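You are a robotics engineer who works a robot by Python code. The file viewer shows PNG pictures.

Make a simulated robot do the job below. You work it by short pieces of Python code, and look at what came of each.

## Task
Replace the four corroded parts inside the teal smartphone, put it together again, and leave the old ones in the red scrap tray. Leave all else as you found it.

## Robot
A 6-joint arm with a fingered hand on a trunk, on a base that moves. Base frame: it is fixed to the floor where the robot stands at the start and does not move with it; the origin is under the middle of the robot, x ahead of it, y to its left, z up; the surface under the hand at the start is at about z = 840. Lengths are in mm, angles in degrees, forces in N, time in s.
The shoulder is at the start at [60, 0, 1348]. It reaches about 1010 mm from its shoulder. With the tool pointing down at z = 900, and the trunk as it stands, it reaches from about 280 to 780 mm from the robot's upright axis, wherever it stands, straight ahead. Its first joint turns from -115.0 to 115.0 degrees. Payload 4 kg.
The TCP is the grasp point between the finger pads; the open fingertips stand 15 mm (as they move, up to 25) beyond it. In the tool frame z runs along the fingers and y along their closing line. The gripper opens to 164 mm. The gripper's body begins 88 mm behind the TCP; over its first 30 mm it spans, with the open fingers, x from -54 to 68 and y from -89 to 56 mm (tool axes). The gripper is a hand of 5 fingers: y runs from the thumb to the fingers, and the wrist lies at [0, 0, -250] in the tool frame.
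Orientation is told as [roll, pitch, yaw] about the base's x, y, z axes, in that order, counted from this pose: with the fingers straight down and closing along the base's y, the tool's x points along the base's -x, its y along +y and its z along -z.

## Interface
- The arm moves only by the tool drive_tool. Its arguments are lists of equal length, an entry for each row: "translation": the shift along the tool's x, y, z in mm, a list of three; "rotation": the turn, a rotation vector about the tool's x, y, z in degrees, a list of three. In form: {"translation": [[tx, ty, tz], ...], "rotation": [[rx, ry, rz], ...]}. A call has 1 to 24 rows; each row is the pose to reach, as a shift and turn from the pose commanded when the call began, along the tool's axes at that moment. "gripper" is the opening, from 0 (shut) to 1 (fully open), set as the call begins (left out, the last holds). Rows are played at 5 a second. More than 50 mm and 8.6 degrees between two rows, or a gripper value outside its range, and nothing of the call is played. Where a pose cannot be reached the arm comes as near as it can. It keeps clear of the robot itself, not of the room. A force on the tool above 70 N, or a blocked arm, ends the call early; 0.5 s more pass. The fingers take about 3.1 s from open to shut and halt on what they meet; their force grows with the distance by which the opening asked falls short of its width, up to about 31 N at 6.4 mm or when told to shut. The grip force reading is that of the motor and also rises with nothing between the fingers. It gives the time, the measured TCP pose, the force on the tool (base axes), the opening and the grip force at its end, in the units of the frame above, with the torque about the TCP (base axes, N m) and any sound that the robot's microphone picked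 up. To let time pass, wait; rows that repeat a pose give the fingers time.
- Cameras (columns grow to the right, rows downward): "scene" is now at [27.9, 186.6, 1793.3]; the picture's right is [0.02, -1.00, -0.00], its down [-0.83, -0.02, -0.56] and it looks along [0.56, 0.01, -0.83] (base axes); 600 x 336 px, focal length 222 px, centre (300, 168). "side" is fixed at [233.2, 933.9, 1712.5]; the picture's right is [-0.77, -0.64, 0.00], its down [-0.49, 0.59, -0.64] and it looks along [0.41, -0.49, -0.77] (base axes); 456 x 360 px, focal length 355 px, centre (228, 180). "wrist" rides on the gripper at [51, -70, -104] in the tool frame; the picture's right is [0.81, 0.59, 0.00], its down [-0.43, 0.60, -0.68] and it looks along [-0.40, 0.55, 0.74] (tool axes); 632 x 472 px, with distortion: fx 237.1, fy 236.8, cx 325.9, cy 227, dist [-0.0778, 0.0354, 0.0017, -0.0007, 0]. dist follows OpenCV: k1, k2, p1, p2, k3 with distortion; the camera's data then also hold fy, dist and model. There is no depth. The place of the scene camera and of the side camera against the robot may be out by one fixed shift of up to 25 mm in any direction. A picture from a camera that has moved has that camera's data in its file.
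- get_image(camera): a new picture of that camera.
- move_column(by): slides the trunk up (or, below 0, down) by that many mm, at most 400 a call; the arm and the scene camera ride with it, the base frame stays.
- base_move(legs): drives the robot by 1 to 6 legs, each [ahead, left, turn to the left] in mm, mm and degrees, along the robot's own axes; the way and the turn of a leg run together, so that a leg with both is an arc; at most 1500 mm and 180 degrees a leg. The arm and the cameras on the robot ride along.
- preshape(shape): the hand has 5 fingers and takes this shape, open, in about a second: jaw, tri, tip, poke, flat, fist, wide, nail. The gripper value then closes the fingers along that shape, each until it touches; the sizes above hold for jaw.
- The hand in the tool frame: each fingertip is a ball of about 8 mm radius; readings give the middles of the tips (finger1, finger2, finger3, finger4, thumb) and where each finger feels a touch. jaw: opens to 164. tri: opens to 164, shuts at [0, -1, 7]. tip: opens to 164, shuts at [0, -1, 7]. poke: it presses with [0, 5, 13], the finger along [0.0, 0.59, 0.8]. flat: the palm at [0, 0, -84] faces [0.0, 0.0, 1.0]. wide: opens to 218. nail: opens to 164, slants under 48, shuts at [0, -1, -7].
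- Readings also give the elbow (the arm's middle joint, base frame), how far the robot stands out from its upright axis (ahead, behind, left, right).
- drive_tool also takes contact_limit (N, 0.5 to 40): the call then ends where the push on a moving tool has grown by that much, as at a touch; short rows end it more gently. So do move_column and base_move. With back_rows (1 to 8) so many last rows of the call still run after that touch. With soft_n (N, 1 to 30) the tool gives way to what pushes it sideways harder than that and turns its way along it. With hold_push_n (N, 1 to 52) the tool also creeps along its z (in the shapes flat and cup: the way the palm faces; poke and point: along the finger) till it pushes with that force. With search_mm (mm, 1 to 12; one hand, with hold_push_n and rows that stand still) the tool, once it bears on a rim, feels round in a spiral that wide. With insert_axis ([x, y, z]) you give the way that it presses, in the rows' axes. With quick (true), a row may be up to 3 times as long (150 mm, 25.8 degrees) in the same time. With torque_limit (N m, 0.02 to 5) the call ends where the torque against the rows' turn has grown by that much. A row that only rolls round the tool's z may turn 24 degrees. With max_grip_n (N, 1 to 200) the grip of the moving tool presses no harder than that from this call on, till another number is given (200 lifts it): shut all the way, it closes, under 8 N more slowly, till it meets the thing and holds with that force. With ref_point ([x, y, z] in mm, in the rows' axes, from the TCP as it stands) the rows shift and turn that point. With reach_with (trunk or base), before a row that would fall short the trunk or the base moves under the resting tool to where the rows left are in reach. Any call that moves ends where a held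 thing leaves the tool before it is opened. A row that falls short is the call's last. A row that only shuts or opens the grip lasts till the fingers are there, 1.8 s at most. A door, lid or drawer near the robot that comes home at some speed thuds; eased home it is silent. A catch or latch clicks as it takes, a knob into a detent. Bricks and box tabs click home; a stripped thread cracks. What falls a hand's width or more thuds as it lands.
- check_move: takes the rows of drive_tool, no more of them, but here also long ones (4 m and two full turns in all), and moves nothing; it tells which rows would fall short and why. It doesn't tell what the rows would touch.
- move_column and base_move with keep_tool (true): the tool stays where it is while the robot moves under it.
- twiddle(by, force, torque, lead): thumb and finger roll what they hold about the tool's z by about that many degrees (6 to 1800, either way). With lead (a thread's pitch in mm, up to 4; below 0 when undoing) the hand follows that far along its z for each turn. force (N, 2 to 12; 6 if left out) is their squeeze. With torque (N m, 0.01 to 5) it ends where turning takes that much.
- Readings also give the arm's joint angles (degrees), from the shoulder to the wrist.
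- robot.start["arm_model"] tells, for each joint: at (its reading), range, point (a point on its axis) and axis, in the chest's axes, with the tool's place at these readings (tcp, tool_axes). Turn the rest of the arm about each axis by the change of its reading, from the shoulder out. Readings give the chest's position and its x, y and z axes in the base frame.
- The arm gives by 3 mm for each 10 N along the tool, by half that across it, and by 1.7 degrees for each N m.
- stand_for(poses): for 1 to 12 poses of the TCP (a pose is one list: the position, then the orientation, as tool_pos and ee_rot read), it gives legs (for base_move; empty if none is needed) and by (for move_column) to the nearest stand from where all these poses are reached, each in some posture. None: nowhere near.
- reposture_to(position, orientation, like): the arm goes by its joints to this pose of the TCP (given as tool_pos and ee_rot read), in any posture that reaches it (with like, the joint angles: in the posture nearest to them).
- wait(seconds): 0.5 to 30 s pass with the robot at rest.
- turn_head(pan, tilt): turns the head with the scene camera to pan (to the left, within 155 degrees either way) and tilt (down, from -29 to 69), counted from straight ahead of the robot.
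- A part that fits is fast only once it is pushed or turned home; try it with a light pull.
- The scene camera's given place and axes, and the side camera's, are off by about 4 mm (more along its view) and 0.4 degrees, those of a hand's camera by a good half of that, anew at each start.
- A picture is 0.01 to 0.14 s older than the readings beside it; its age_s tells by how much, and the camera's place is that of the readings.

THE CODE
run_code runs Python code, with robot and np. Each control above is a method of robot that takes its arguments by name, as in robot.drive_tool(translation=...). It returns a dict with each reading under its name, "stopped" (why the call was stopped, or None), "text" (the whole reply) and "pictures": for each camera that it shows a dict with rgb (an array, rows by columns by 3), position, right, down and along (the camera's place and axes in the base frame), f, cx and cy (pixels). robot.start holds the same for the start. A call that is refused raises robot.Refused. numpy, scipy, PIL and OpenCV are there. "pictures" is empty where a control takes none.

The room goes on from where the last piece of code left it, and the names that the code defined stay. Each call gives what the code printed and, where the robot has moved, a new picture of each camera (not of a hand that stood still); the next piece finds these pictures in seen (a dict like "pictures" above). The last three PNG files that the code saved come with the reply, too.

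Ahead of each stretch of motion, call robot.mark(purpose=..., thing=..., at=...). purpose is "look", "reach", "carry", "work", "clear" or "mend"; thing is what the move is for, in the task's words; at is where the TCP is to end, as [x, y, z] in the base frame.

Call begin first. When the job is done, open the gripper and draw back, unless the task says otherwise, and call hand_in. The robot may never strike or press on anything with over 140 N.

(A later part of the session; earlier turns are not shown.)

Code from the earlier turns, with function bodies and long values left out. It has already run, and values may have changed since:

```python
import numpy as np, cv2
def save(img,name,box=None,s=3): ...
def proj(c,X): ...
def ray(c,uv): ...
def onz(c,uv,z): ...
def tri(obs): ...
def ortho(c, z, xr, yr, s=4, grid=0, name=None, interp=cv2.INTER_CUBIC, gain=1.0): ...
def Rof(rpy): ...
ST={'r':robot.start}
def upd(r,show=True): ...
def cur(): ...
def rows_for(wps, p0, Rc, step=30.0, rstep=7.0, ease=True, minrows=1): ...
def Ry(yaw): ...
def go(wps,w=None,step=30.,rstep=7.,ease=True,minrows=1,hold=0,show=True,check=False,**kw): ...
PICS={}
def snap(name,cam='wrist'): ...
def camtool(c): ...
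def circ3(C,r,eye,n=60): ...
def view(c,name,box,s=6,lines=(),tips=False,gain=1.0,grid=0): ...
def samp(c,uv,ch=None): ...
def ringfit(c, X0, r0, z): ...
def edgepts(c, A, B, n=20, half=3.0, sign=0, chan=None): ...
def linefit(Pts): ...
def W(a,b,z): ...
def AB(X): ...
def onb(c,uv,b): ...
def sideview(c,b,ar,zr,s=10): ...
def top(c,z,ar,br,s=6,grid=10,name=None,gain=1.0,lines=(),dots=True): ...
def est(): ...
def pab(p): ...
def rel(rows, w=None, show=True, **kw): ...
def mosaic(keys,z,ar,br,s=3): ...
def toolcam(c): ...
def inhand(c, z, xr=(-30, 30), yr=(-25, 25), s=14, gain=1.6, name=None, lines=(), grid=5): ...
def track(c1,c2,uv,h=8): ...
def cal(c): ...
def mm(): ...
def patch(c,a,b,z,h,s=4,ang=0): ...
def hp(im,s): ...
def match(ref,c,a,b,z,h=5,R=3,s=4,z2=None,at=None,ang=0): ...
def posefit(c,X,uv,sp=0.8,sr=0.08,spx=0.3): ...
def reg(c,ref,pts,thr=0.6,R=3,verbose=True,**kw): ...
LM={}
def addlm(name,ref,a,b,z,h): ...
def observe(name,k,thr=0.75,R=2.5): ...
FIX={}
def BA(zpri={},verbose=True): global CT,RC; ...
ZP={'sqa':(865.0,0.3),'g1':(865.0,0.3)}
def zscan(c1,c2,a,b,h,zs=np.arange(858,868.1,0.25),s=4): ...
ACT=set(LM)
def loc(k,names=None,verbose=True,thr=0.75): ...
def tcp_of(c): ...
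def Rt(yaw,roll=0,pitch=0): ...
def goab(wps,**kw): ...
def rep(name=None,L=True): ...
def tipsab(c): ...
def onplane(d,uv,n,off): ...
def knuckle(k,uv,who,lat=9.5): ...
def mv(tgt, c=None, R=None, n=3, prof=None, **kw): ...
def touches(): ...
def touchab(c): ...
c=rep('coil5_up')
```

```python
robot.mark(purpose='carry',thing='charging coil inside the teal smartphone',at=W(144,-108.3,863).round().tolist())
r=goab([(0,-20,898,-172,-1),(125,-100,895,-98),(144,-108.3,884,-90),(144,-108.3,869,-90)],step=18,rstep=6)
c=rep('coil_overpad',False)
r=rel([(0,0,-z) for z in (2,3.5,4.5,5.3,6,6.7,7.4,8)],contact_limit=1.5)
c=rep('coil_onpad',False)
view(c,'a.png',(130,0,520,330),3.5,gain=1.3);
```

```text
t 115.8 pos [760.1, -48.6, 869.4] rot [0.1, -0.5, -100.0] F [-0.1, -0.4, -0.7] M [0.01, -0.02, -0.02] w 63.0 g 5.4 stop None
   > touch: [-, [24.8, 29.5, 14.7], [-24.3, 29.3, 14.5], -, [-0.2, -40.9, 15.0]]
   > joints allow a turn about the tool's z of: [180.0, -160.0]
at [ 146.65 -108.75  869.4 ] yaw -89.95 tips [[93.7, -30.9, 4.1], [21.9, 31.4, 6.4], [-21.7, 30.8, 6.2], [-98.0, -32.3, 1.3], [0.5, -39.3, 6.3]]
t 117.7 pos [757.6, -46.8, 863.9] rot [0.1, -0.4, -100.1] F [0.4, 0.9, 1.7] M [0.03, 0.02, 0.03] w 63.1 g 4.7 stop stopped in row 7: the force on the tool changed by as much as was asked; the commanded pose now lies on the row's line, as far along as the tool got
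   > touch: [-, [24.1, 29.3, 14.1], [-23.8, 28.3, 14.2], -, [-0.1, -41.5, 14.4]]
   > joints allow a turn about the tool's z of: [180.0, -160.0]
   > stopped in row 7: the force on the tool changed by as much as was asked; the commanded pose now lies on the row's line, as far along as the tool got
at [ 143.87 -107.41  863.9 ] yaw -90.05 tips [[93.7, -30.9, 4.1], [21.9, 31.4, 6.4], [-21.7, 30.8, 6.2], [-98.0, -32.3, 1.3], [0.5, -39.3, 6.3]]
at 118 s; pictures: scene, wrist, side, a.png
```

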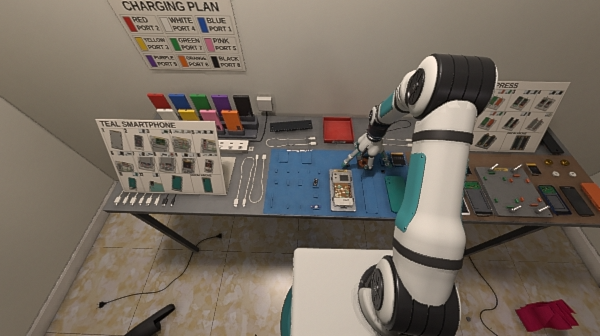

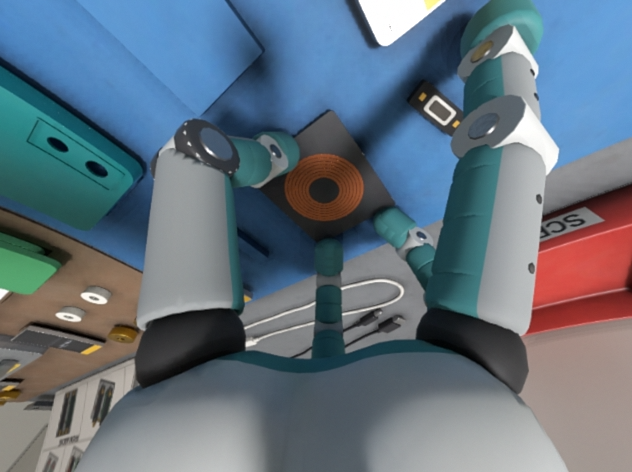

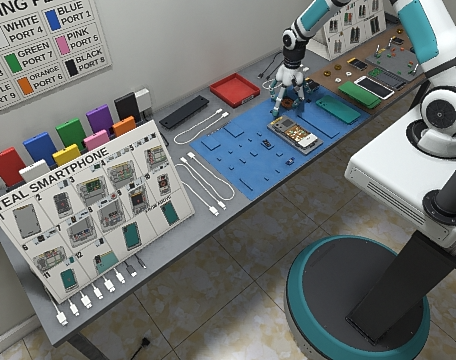

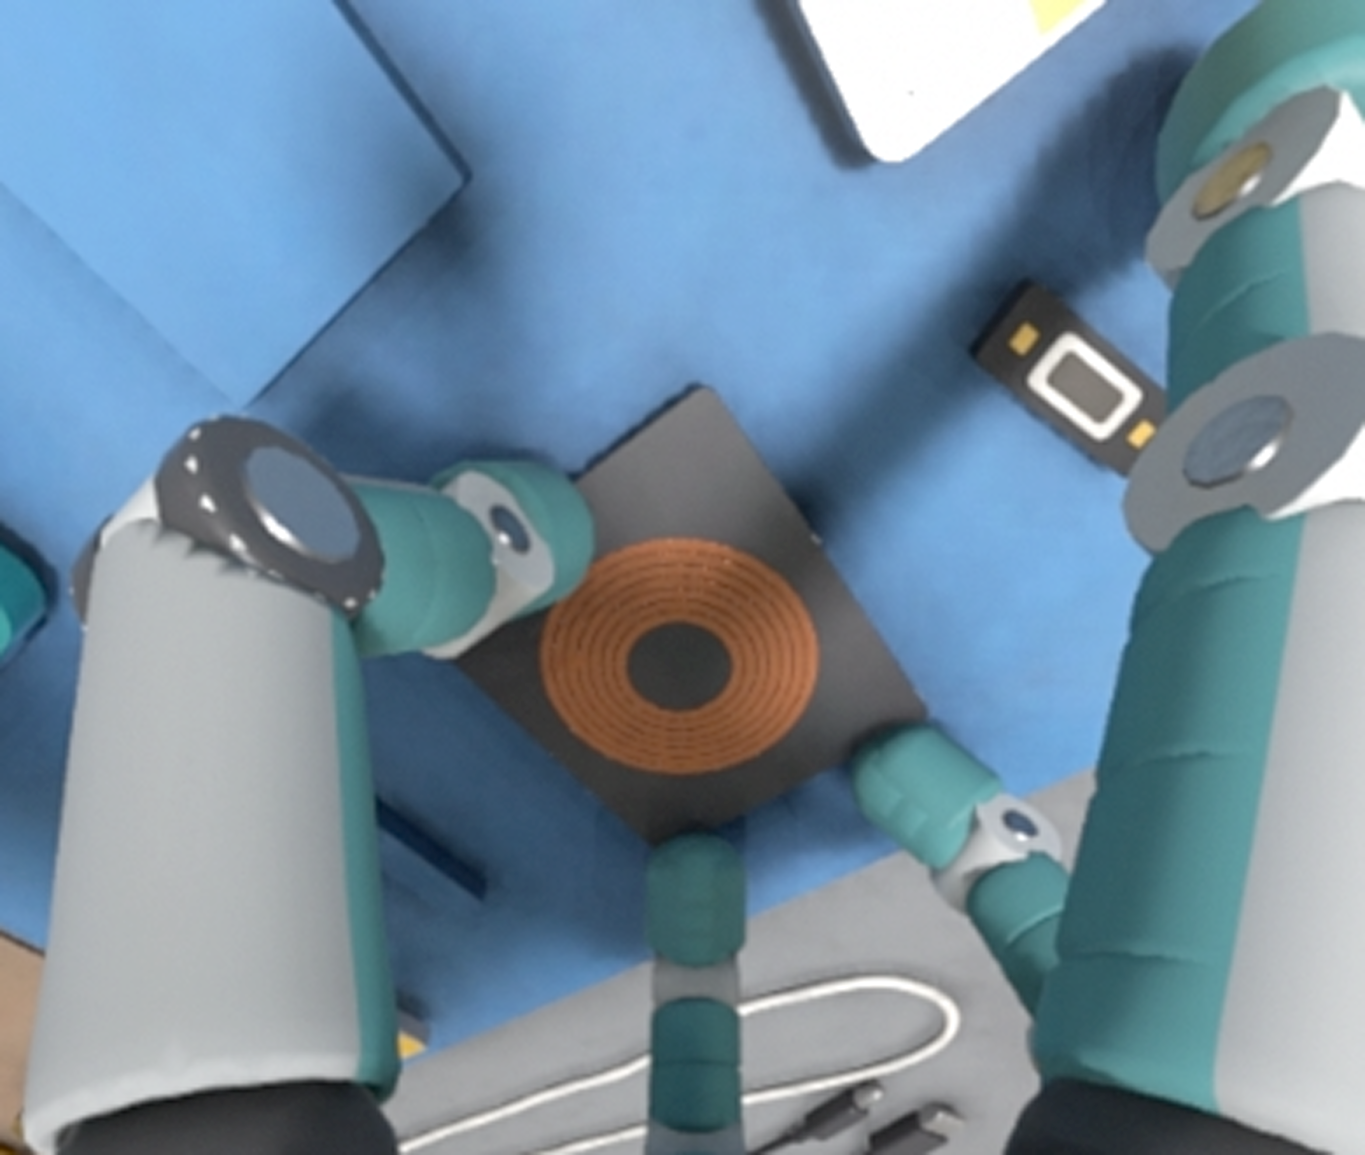

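```python
robot.mark(purpose='clear',thing='charging coil inside the teal smartphone',at=W(144,-108,880).round().tolist())
r=rel([(0,0,0.3)],w=74,max_grip_n=200)
r=rel([(0,0,4),(0,0,12),(-2,2,22)])
c=rep('coil_parked',False)
robot.mark(purpose='reach',thing='top bracket inside the teal smartphone',at=W(54.6,0.5,880).round().tolist())
r=goab([(120,-80,896,-90),(54.6,0.5,896,-90),(54.6,0.5,889,-90)],w=50,step=22)
c=rep('top_above'); print(tipsab(c)[[1,2,4]])
view(c,'a.png',(190,10,480,270),5,gain=1.3);
top(c,865,(-60,95),(-50,50),8,5,'b.png',gain=1.3,dots=False);
top(cal('coil_parked'),849,(90,190),(-160,0),6,10,'c.png',gain=1.3,dots=False);
```

```text
t 118.8 pos [757.5, -46.8, 863.5] rot [0.1, -0.5, -100.1] F [0.8, 0.2, 0.3] M [0.0, -0.01, -0.02] w 74.0 g 0.1 stop None
   > joints allow a turn about the tool's z of: [180.0, -160.0]
t 119.9 pos [757.3, -46.1, 886.9] rot [0.2, -0.5, -100.1] F [-0.6, 0.3, 0.0] M [-0.03, 0.01, 0.0] w 74.0 g 0.1 stop None
   > joints allow a turn about the tool's z of: [180.0, -160.0]
at [ 143.45 -106.78  886.9 ] yaw -90.05 tips [[113.1, -37.4, -10.6], [26.2, 36.3, 6.6], [-26.6, 35.9, 7.0], [-109.1, -35.3, -7.7], [0.1, -44.9, 6.0]]
t 122.1 pos [685.9, 75.8, 889.1] rot [0.0, -0.2, -100.1] F [0.2, 0.2, 0.3] M [0.0, -0.01, 0.01] w 49.7 g 0.1 stop None
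   > joints allow a turn about the tool's z of: [160.0, -170.0]
at [ 51.88   0.79 889.1 ] yaw -90.05 tips [[113.3, -35.8, -10.5], [19.8, 27.0, 6.5], [-20.4, 27.6, 7.4], [-109.6, -34.6, -7.7], [-0.5, -32.9, 6.8]]
loc top_above 9 tcp [ 52.39   0.72 889.17] [ -0.01  -0.19 -90.03] res {'g1': 0.4, 'g8': 0.4, 'h1': 0.2, 'h2': 0.1, 'labL': 0.3, 'sqa': 0.2, 'sqb': 0.2, 'sqc': 0.1, 'sqd': 0.3}
[[ 79.4   20.48 882.59]
 [ 79.98 -19.73 881.83]
 [ 19.49   0.21 882.38]]
at 122 s; pictures: scene, wrist, side, a.png, b.png, c.png
```

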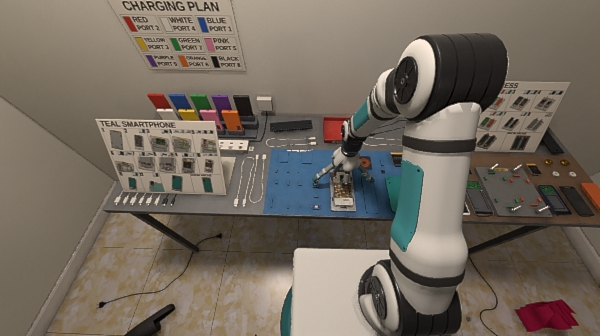

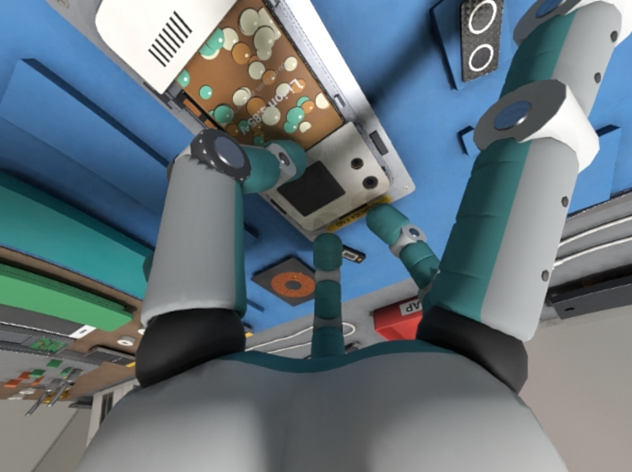

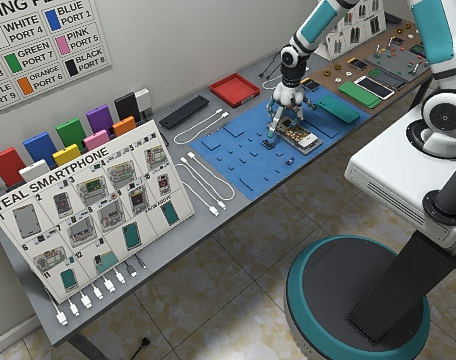

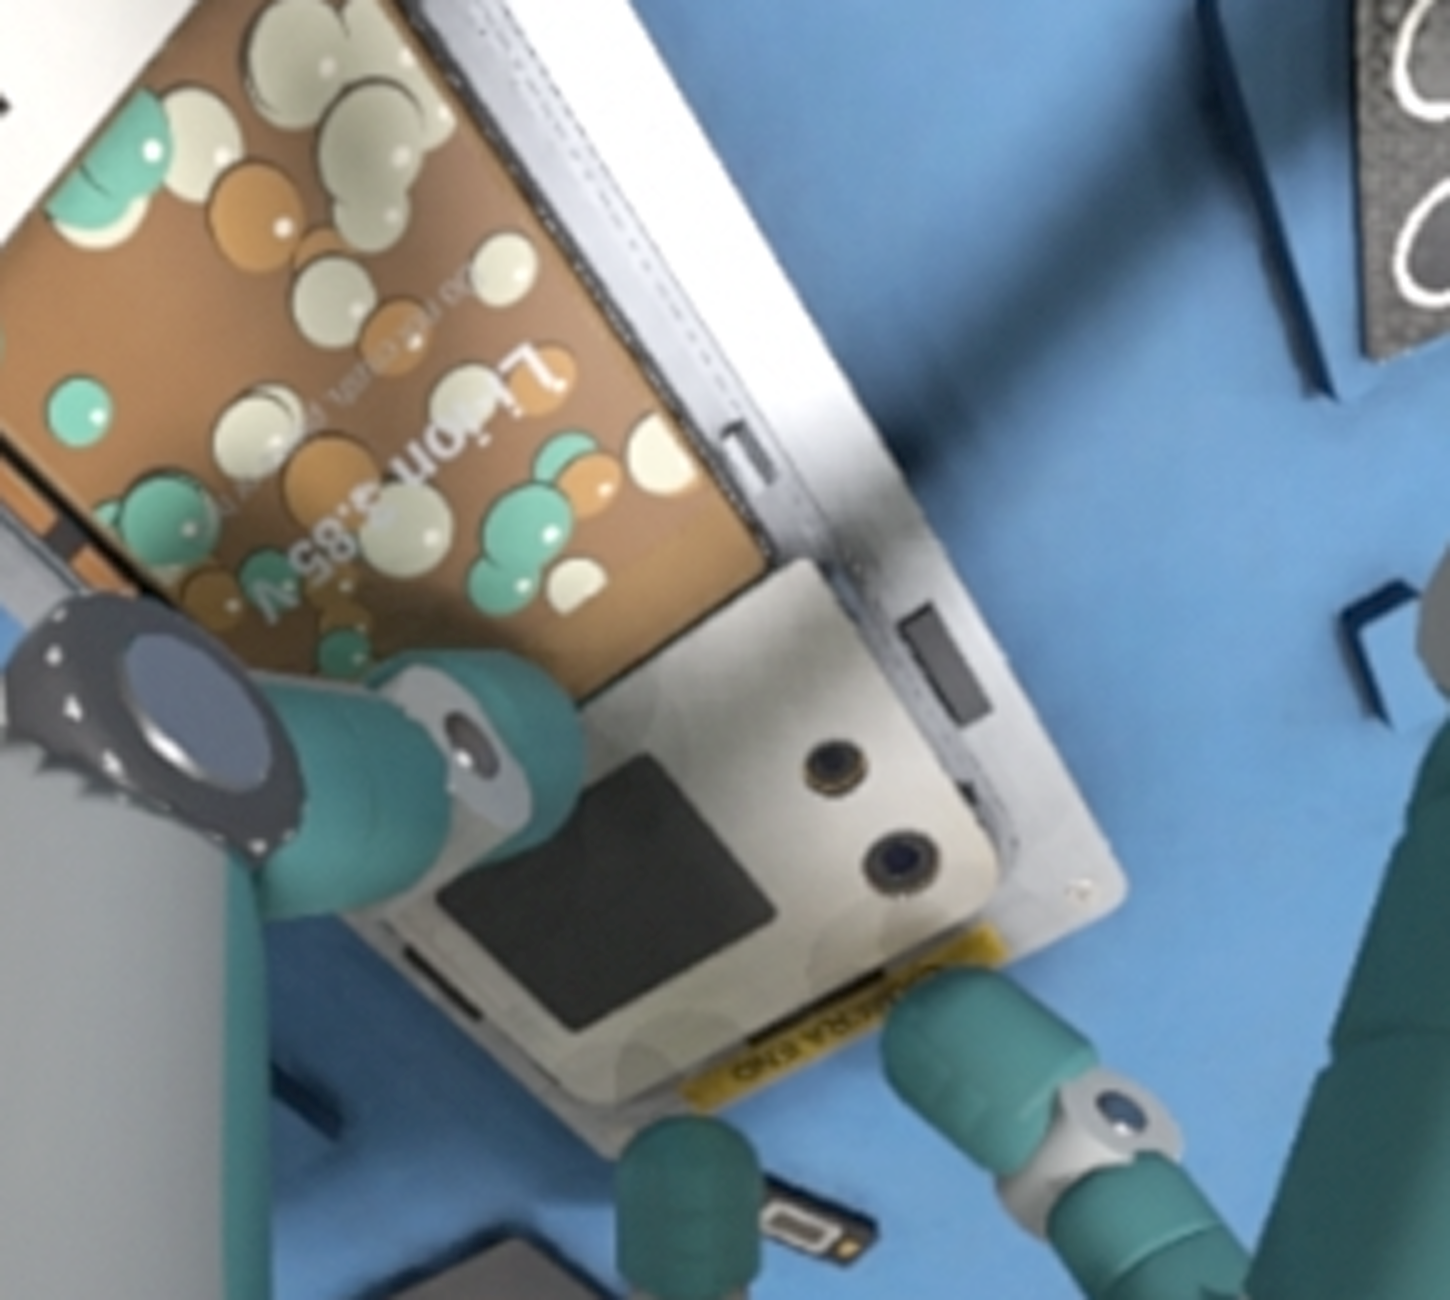

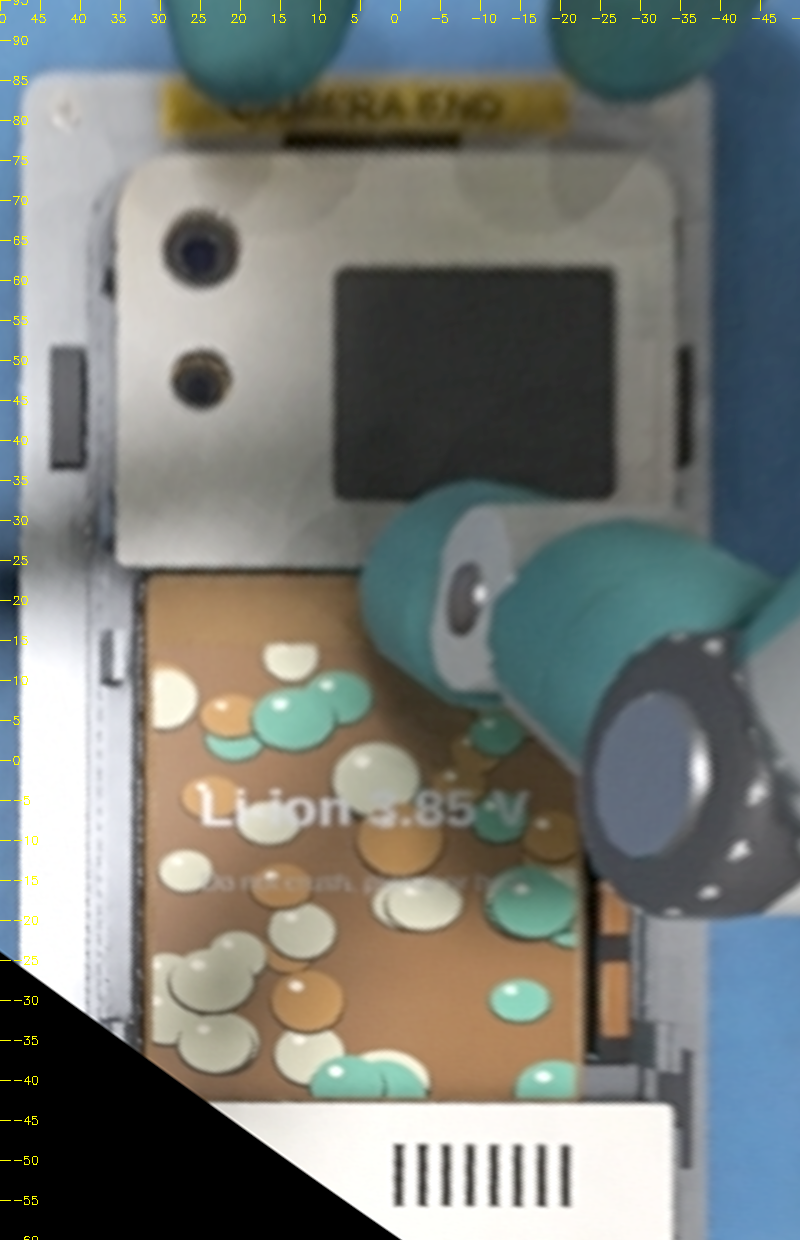

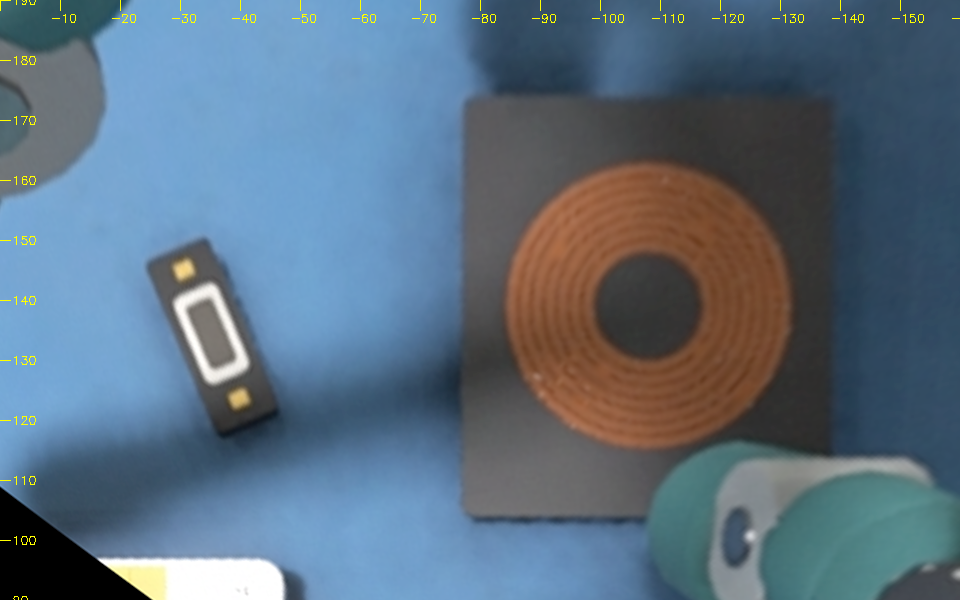

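```python
r=mv((54.6,0.6,882),FIX['top_above'],Rt(-90),prof=[(0.5,0.35),(1,0.75),(1,1)])
c=rep('top_ref')
d=np.array([54.6,0.6])-tcp_of(c)[0][:2]; z0=tcp_of(c)[0][2]
r=rel([(d[0],d[1],-z) for z in np.arange(1,z0-877.4,0.6)],contact_limit=3)
c=rep('top_touch'); print(tipsab(c)[[1,2,4]]); touchab(c)
```

```text
cmd d [ 2.21 -0.12 -7.17]
t 123.1 pos [690.6, 75.2, 882.0] rot [-0.1, 0.4, -100.2] F [0.9, 0.8, -0.2] M [0.03, 0.02, -0.02] w 49.7 g 0.0 stop None
   > joints allow a turn about the tool's z of: [170.0, -170.0]
at [ 56.61   1.02 882.  ] yaw -90.15 tips [[113.3, -35.8, -10.5], [19.8, 27.0, 6.5], [-20.4, 27.6, 7.4], [-109.6, -34.6, -7.7], [-0.5, -32.9, 6.8]]
loc top_ref 7 tcp [ 55.58   1.19 882.21] [ -0.12   0.4  -90.11] res {'g8': 0.5, 'h1': 0.1, 'h2': 0.2, 'sqa': 0.3, 'sqb': 0.2, 'sqc': 0.2, 'sqd': 0.4}
t 124.7 pos [688.6, 74.4, 879.3] rot [-0.2, 0.4, -100.2] F [1.4, 0.4, 1.8] M [0.01, 0.05, 0.02] w 50.2 g 0.2 stop None
   > touch: [-, -, -, -, [-2.4, -33.5, 15.4]]
   > joints allow a turn about the tool's z of: [170.0, -170.0]
at [ 54.78  -0.11 879.3 ] yaw -90.15 tips [[113.3, -35.8, -10.5], [19.8, 27.0, 6.5], [-20.4, 27.6, 7.4], [-109.6, -34.6, -7.7], [-0.5, -32.9, 6.8]]
loc top_touch 7 tcp [ 55.03   0.02 878.51] [ -0.22   0.4  -90.1 ] res {'g8': 0.5, 'h1': 0.1, 'h2': 0.2, 'sqa': 0.3, 'sqb': 0.3, 'sqc': 0.1, 'sqd': 0.1}
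[[ 82.04  19.82 872.04]
 [ 82.57 -20.37 870.86]
 [ 22.11  -0.38 871.83]]
  touch th [ 21.47  -2.22 863.22] off [-1.9 -0.6  8.6]
at 125 s; pictures: scene, wrist, side
```

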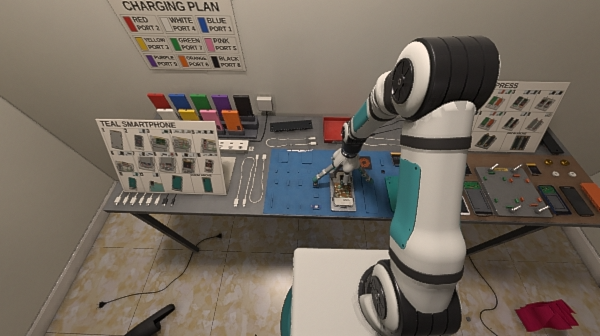

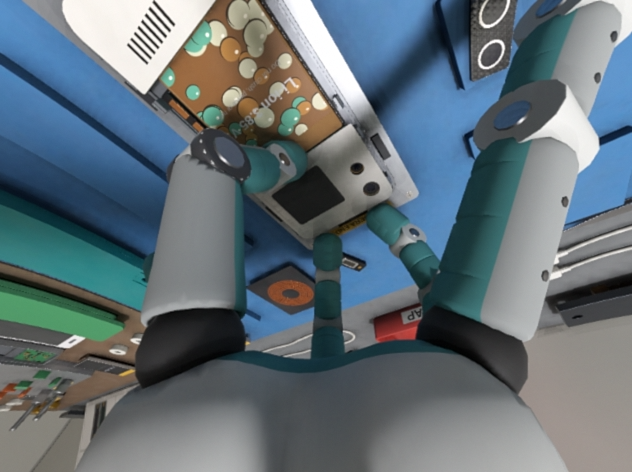

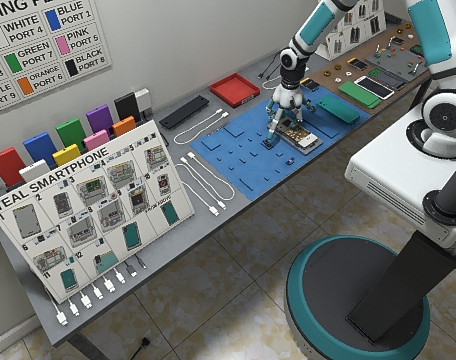

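```python
print(list(PICS.keys()))
print(ACT)
print(mm())
```

```text
['w0', 'w1', 's1', 'w2', 'w3', 'w4', '_', 'w5', 'cover_grip', 'cover_pull', 'bump_above', 'bump_touch', 'bump_grip', 'bump_pull', 'bump_pull2', 'bump_up', 'bump_overpad', 'bump_overpad2', 'bump_released', 'cover_above2', 'cover_down2', 'cover_grip2', 'cover_pull2', 'cover_pull3', 'cover_overpad', 'cover_onpad', 'cover_released', 'cover_left', 'side2', 'in1a', 'in1b', 'coil_above', 'coil_down', 'coil_grip', 'coil_pull', 'coil_pull2', 'coil_loose', 'coil_loose2', 'coil2_above', 'coil2_touch', 'coil2_up', 'coil2_touch2', 'coil2_grip', 'coil3_above', 'coil3_touch', 'coil3_grip', 'coil4_open', 'coil4_above', 'coil5_above', 'coil5_above2', 'coil5_touch', 'coil5_grip', 'coil5_up', 'coil_overpad', 'coil_onpad', 'coil_parked', 'top_above', 'top_ref', 'top_touch']
{'stopN', 'stopN2', 'stopR', 'sqc', 'scrNR', 'g1', 'sqd', 'h1', 'g8', 'lab1', 'lab2', 'sqa', 'labL', 'h2', 'scrNL', 'jigNL', 'sqb'}
[ 54.78  -0.11 879.3 ]
at 125 s; pictures: none, as the robot has not moved
```

```python
c=FIX['top_touch']
view(c,'v1.png',(0,0,632,472),s=2,gain=1.3)
top(c,865,(-90,100),(-60,60),s=6,name='v2.png',gain=1.3)
print(ST['r']['text'])
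```

```text
time: 124.7
tool_pos: [688.6, 74.4, 879.3]
ee_rot: [-0.2, 0.4, -100.2]
force: [1.4, 0.4, 1.8]
moment: [0.01, 0.05, 0.02]
width: 50.2
grasp_force: 0.2
shape: tip
fingertips: [[113.3, -35.8, -10.5], [19.8, 27.0, 6.5], [-20.4, 27.6, 7.4], [-109.6, -34.6, -7.7], [-0.5, -32.9, 6.8]]
touch: [-, -, -, -, [-2.4, -33.5, 15.4]]
joint angles: [-4.3, 34.1, 0.0, 118.1, 1.0, 27.8, 4.0]
elbow: [468.1, 90.3, 1469.2]
joints allow a turn about the tool's z of: [170.0, -170.0]
trunk travel left (down, up): [-727.0, 263.0]
robot x, y, heading: [178.6, 124.4, -9.3]
stands out: [578.0, 335.0, 314.0, 308.0]
chest position: [179.6, 122.9, 1197.9]
chest axes: [[0.9862, -0.1653, -0.0014], [0.1653, 0.9862, -0.001], [0.0015, 0.0008, 1.0]]
head pan, tilt: [1.1, 55.8]
at 125 s; pictures: v1.png, v2.png
```

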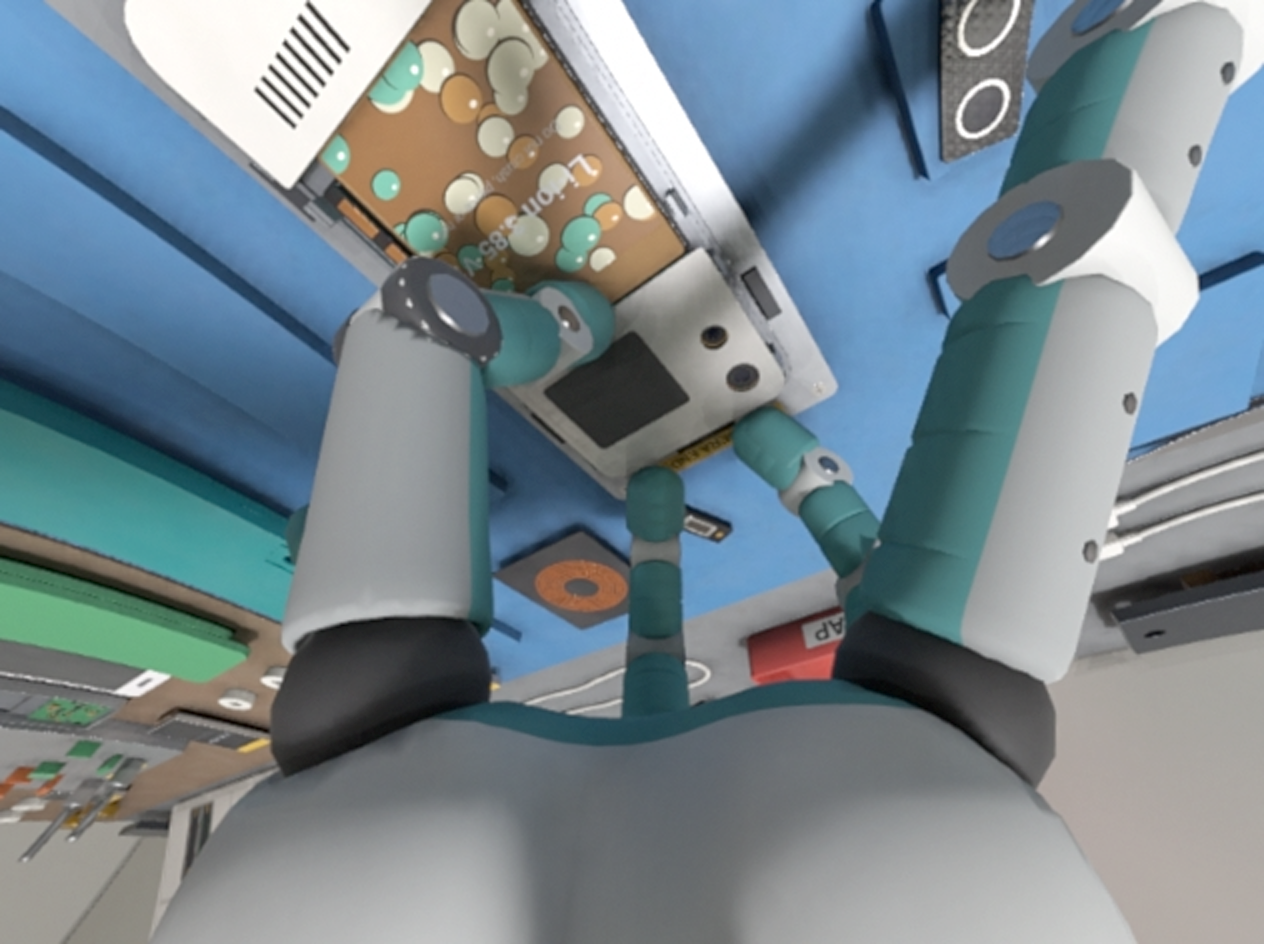

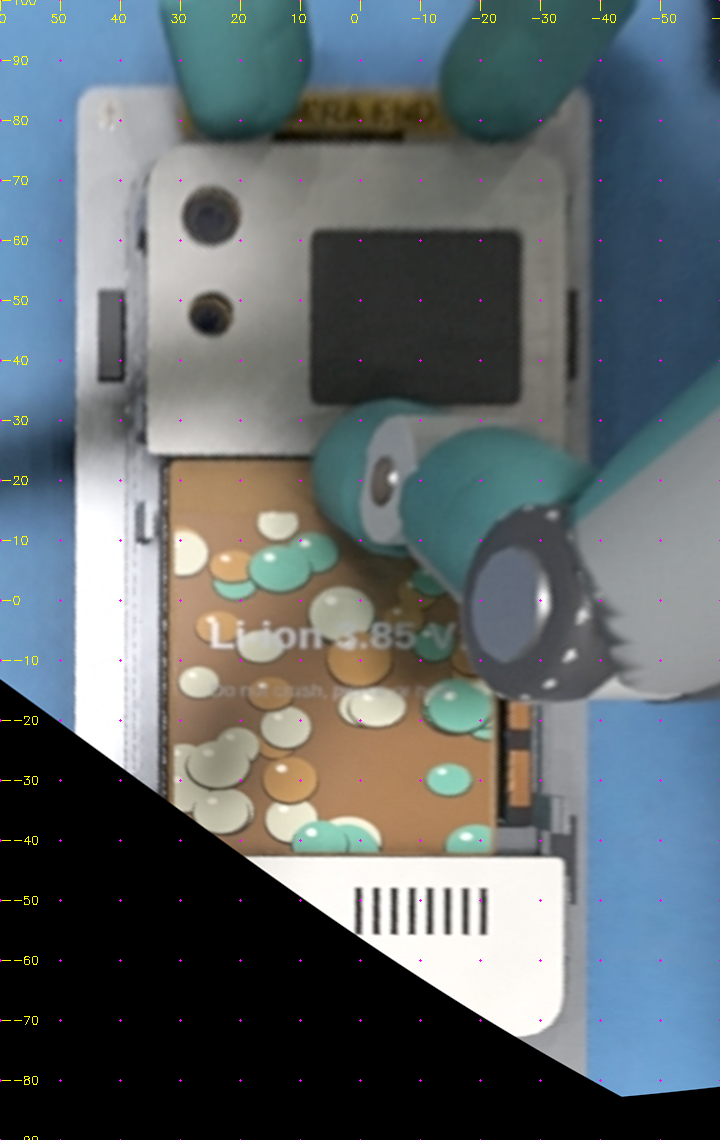

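```python
robot.mark(purpose='reach',thing='top bracket plate in the phone',at=W(55,0,878.5).tolist())
rel([(0,0,0)]*6,w=34,max_grip_n=8)
c=rep('top_grip'); touchab(c); print(tipsab(c))
view(c,'v1.png',(200,80,460,300),s=5,gain=1.3)
```

```text
t 126.6 pos [688.8, 74.2, 879.6] rot [-0.3, 0.2, -100.1] F [-1.0, -0.4, 3.8] M [-0.01, 0.14, -0.01] w 42.4 g 7.4 stop None
   > mean force: [-0.33, 0.08, 3.09]
   > touch: [-, [19.0, 20.8, 15.3], [-18.7, 21.3, 14.0], -, [2.3, -30.1, 13.6]]
   > joints allow a turn about the tool's z of: [170.0, -170.0]
at [ 55.01  -0.28 879.6 ] yaw -90.05 tips [[95.4, -31.7, 1.1], [16.5, 24.3, 6.7], [-15.6, 23.5, 6.8], [-96.5, -30.6, 3.0], [0.1, -28.4, 7.1]]
loc top_grip 7 tcp [ 55.2   -0.16 878.72] [ -0.3    0.2  -90.04] res {'g8': 0.1, 'h1': 0.2, 'h2': 0.2, 'labL': 0.9, 'sqa': 0.3, 'sqb': 0.3, 'sqc': 0.2}
  touch f2 [ 75.93  18.88 863.37] off [ 2.5 -3.5  8.6]
  touch f3 [ 76.41 -18.83 864.54] off [-3.1 -2.2  7.2]
  touch th [ 25.03   2.21 865.28] off [ 2.2 -1.7  6.5]
[[ 23.56  95.26 878.12]
 [ 79.48  16.34 871.95]
 [ 78.65 -15.75 871.74]
 [ 24.51 -96.63 875.54]
 [ 26.76  -0.02 871.77]]
at 127 s; pictures: scene, wrist, side, v1.png
```

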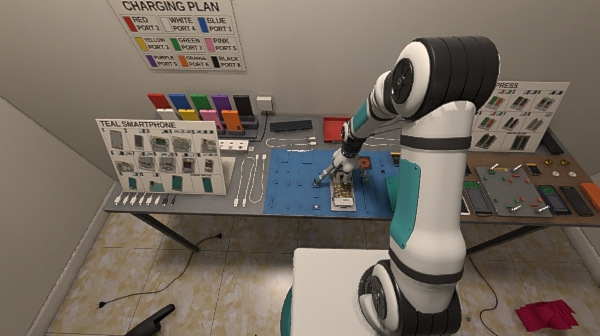

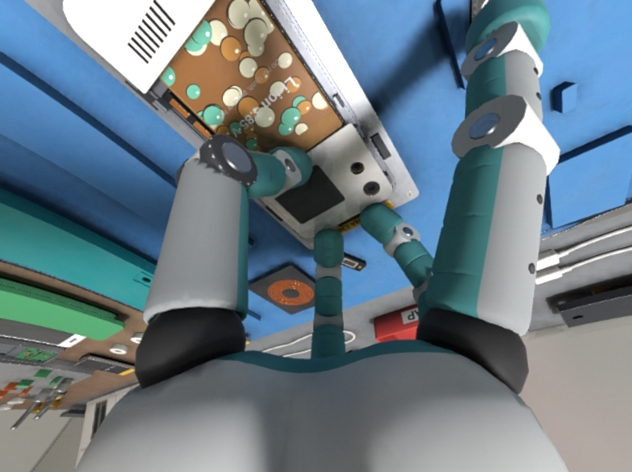

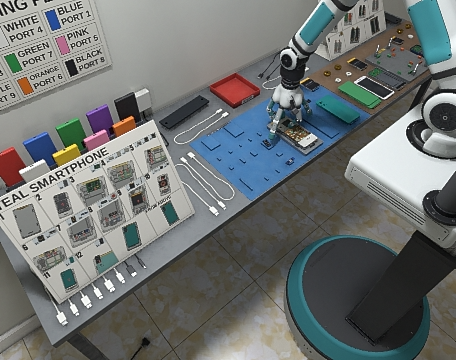

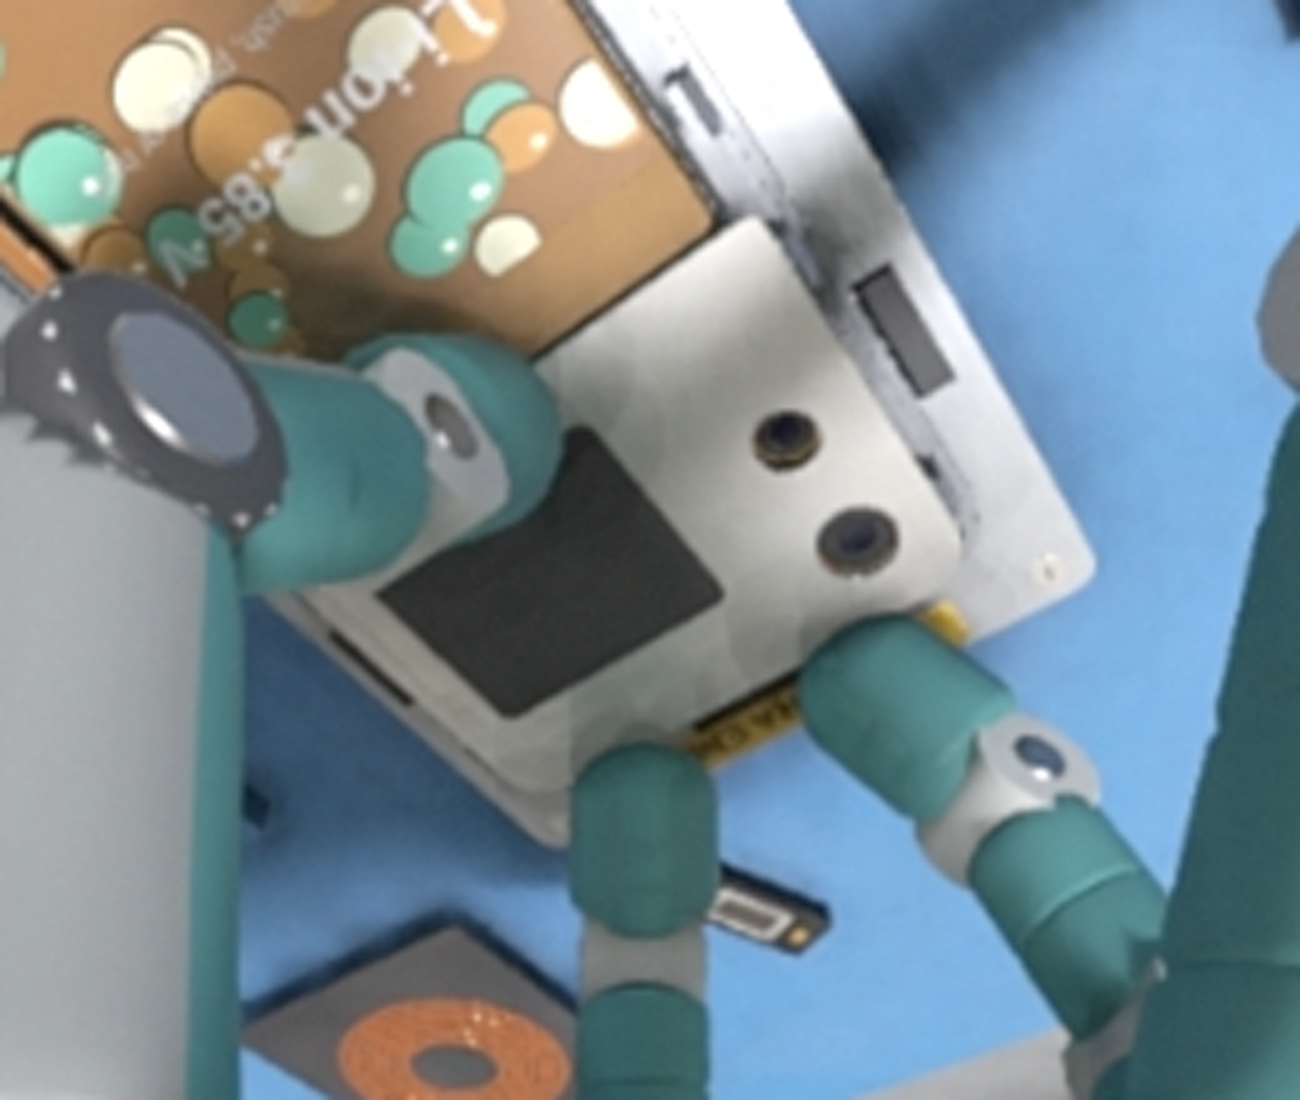

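```python
robot.mark(purpose='work',thing='pull the top bracket plate off its clips',at=W(55,0,884).tolist())
rel([(0,0,0.6*i) for i in range(1,10)],contact_limit=15,max_grip_n=9)
c=rep('top_pull'); touchab(c); print(tipsab(c))
view(c,'v1.png',(200,80,460,300),s=5,gain=1.3)
```

```text
t 129.0 pos [687.3, 75.0, 883.0] rot [-0.1, 0.4, -100.1] F [-0.1, 0.4, 0.3] M [0.03, -0.02, 0.03] w 35.4 g 8.9 stop stopped in row 9: the held thing left the tool; the commanded pose is now the measured one
   > joints allow a turn about the tool's z of: [170.0, -170.0]
   > heard: pop
   > stopped in row 9: the held thing left the tool; the commanded pose is now the measured one
at [ 53.39   0.25 883.  ] yaw -90.05 tips [[108.9, -34.6, -7.4], [13.0, 17.4, 4.7], [-13.3, 17.4, 4.8], [-108.1, -35.3, -6.8], [-0.5, -21.1, 3.7]]
loc top_pull 3 tcp [ 53.66   0.72 883.17] [ -0.1    0.4  -90.04] res {'g1': 0.4, 'g8': 0.4, 'labL': 0.1}
[[  19.15  109.59  891.4 ]
 [  71.06   13.74  878.54]
 [  71.04  -12.56  878.25]
 [  18.29 -107.4   889.27]
 [  32.55    0.26  879.51]]
at 129 s; pictures: scene, wrist, side, v1.png
```

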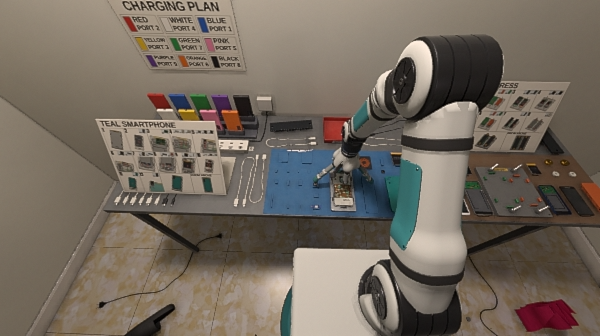

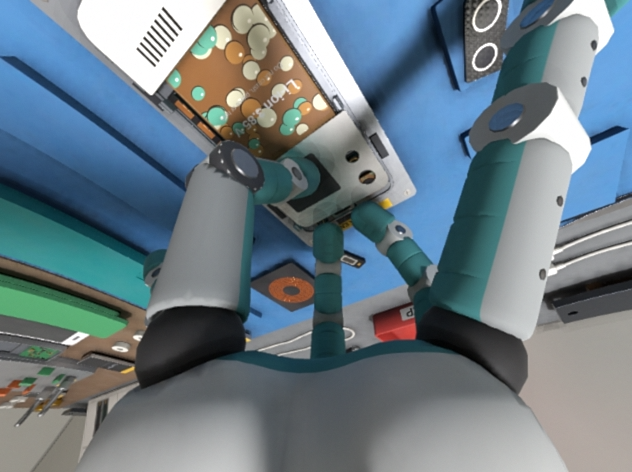

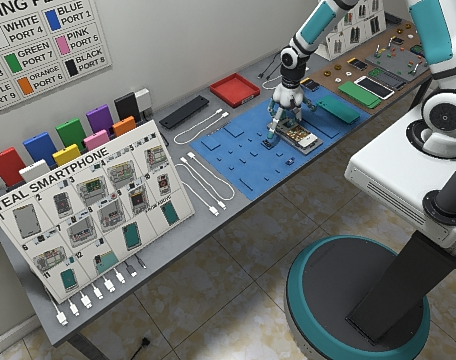

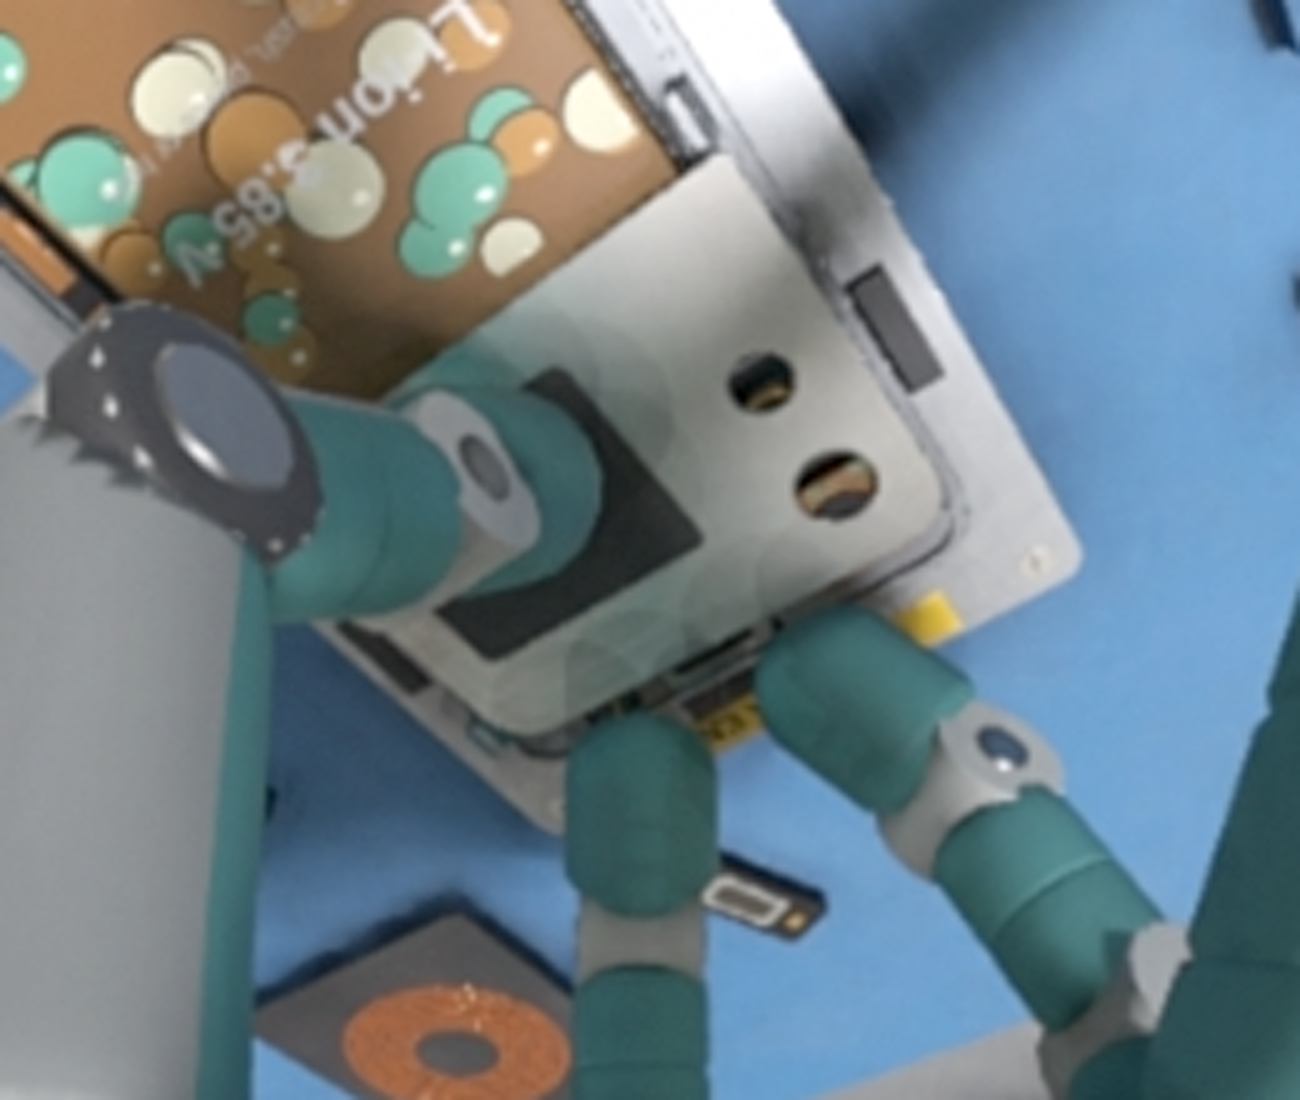

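```python
for n in ['sqa','sqb','sqc','sqd','h1','h2']: ACT.discard(n)
c=loc('top_pull')
top(c,865,(-50,100),(-60,60),s=7,name='v2.png',gain=1.3)
ref=FIX['top_touch']
for n in ['sqa','sqb','sqc','sqd','h1','h2']:
    X=LM[n]['X']
    print(n,X,[ (z,match(ref,c,X[0],X[1],865,LM[n]['h'],R=4,z2=z,at=(X[0]-5,X[1]))) for z in (865,)])
print({k:(v['X'],v['h']) for k,v in LM.items()})
```

```text
loc top_pull 3 tcp [ 53.66   0.72 883.17] [ -0.1    0.4  -90.04] res {'g1': 0.4, 'g8': 0.4, 'labL': 0.1}
sqa [ 61.7    8.5  864.95] [(865, array([54.473, 10.317,  0.989]))]
sqb [ 61.64 -26.43 865.  ] [(865, array([ 53.73 , -23.576,   0.982]))]
sqc [ 32.75   8.38 865.04] [(865, array([25.588,  9.678,  0.91 ]))]
sqd [ 32.69 -26.53 865.21] [(865, array([ 29.556, -23.356,   0.464]))]
h1 [ 63.81  25.04 865.23] [(865, array([57.04 , 26.769,  0.702]))]
h2 [ 47.89  25.08 865.03] [(865, array([41.176, 26.641,  0.807]))]
{'sqa': (array([ 61.7 ,   8.5 , 864.95]), 4), 'sqb': (array([ 61.64, -26.43, 865.  ]), 4), 'sqc': (array([ 32.75,   8.38, 865.04]), 4), 'sqd': (array([ 32.69, -26.53, 865.21]), 4), 'g1': (array([-51.93,  -1.12, 865.06]), 5.5), 'g8': (array([-51.92, -19.11, 865.18]), 5.5), 'h2': (array([ 47.89,  25.08, 865.03]), 5), 'h1': (array([ 63.81,  25.04, 865.23]), 6), 'lab1': (array([ 87. ,  18. , 853.8]), 4), 'lab2': (array([ 87. ,   0. , 853.8]), 4), 'scrNL': (array([-86.32,  41.86, 853.02]), 3), 'scrNR': (array([-86. , -39.5, 853.8]), 3), 'labL': (array([ 91.39,  28.24, 854.66]), 3), 'stopN': (array([-79.9 ,  12.87, 856.85]), 3.5), 'stopN2': (array([-80.18,  -9.49, 855.5 ]), 3.5), 'stopR': (array([-51.03, -40.62, 855.38]), 3), 'jigNL': (array([-89.97,  45.93, 853.64]), 3)}
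at 129 s; pictures: v2.png
```

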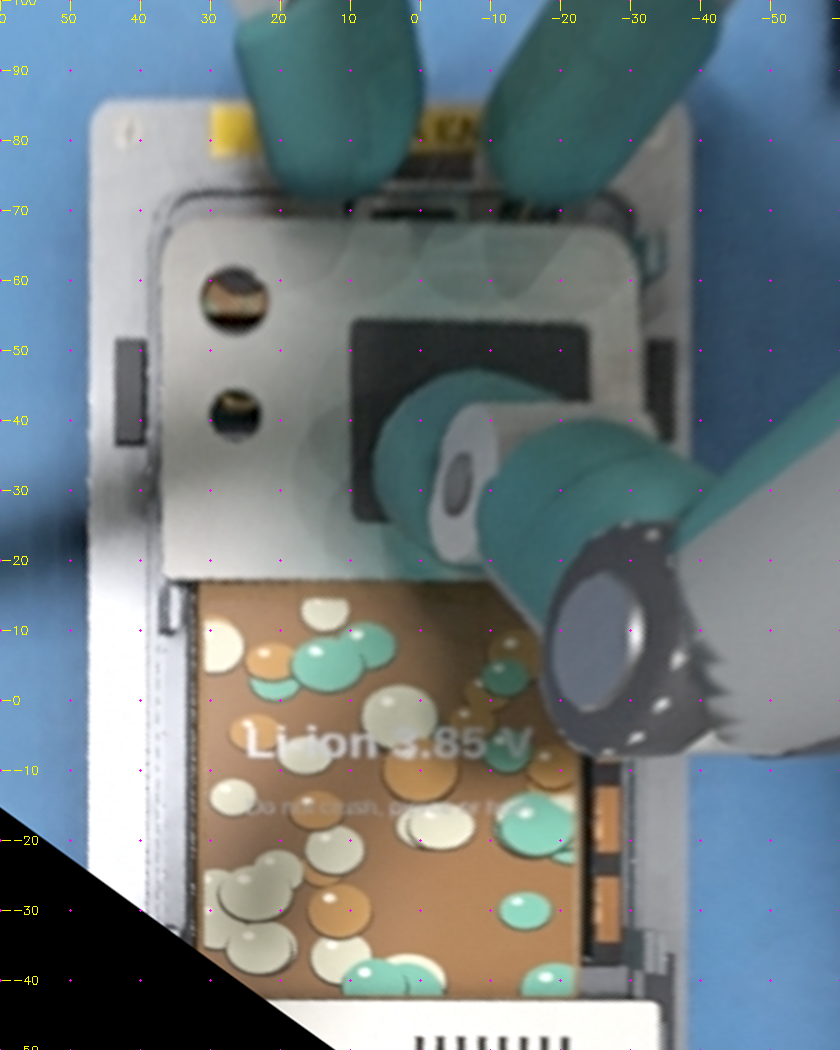

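```python
print(ZP)
for k in ['top_above','top_ref','top_touch','top_grip','top_pull','coil_parked','coil5_up']:
    print(k,tcp_of(FIX[k]) if k in FIX else None)
for (a,b) in [(-6,22),(-6,-8),(-15,0),(-30,-15),(-28,22),(-38,5)]:
    print(a,b,zscan(FIX['top_above'],FIX['top_touch'],a,b,4,zs=np.arange(858,868.1,0.25)))
top(FIX['top_above'],863,(-95,100),(-60,60),s=6,name='v2.png',gain=1.3)
```

```text
{'sqa': (865.0, 0.3), 'g1': (865.0, 0.3)}
top_above (array([ 52.39,   0.72, 889.17]), array([ -0.01,  -0.19, -90.03]))
top_ref (array([ 55.58,   1.19, 882.21]), array([ -0.12,   0.4 , -90.11]))
top_touch (array([ 55.03,   0.02, 878.51]), array([ -0.22,   0.4 , -90.1 ]))
top_grip (array([ 55.2 ,  -0.16, 878.72]), array([ -0.3 ,   0.2 , -90.04]))
top_pull (array([ 53.66,   0.72, 883.17]), array([ -0.1 ,   0.4 , -90.04]))
coil_parked None
coil5_up (array([-11.68, -15.26, 891.67]), array([   1.2 ,   -0.11, -177.84]))
-6 22 (np.float64(858.0), 1.0)
-6 -8 (np.float64(858.25), 0.97)
-15 0 (np.float64(859.75), 0.99)
-30 -15 (np.float64(861.0), 1.0)
-28 22 (np.float64(860.5), 0.98)
-38 5 (np.float64(860.0), 1.0)
at 129 s; pictures: v2.png
```

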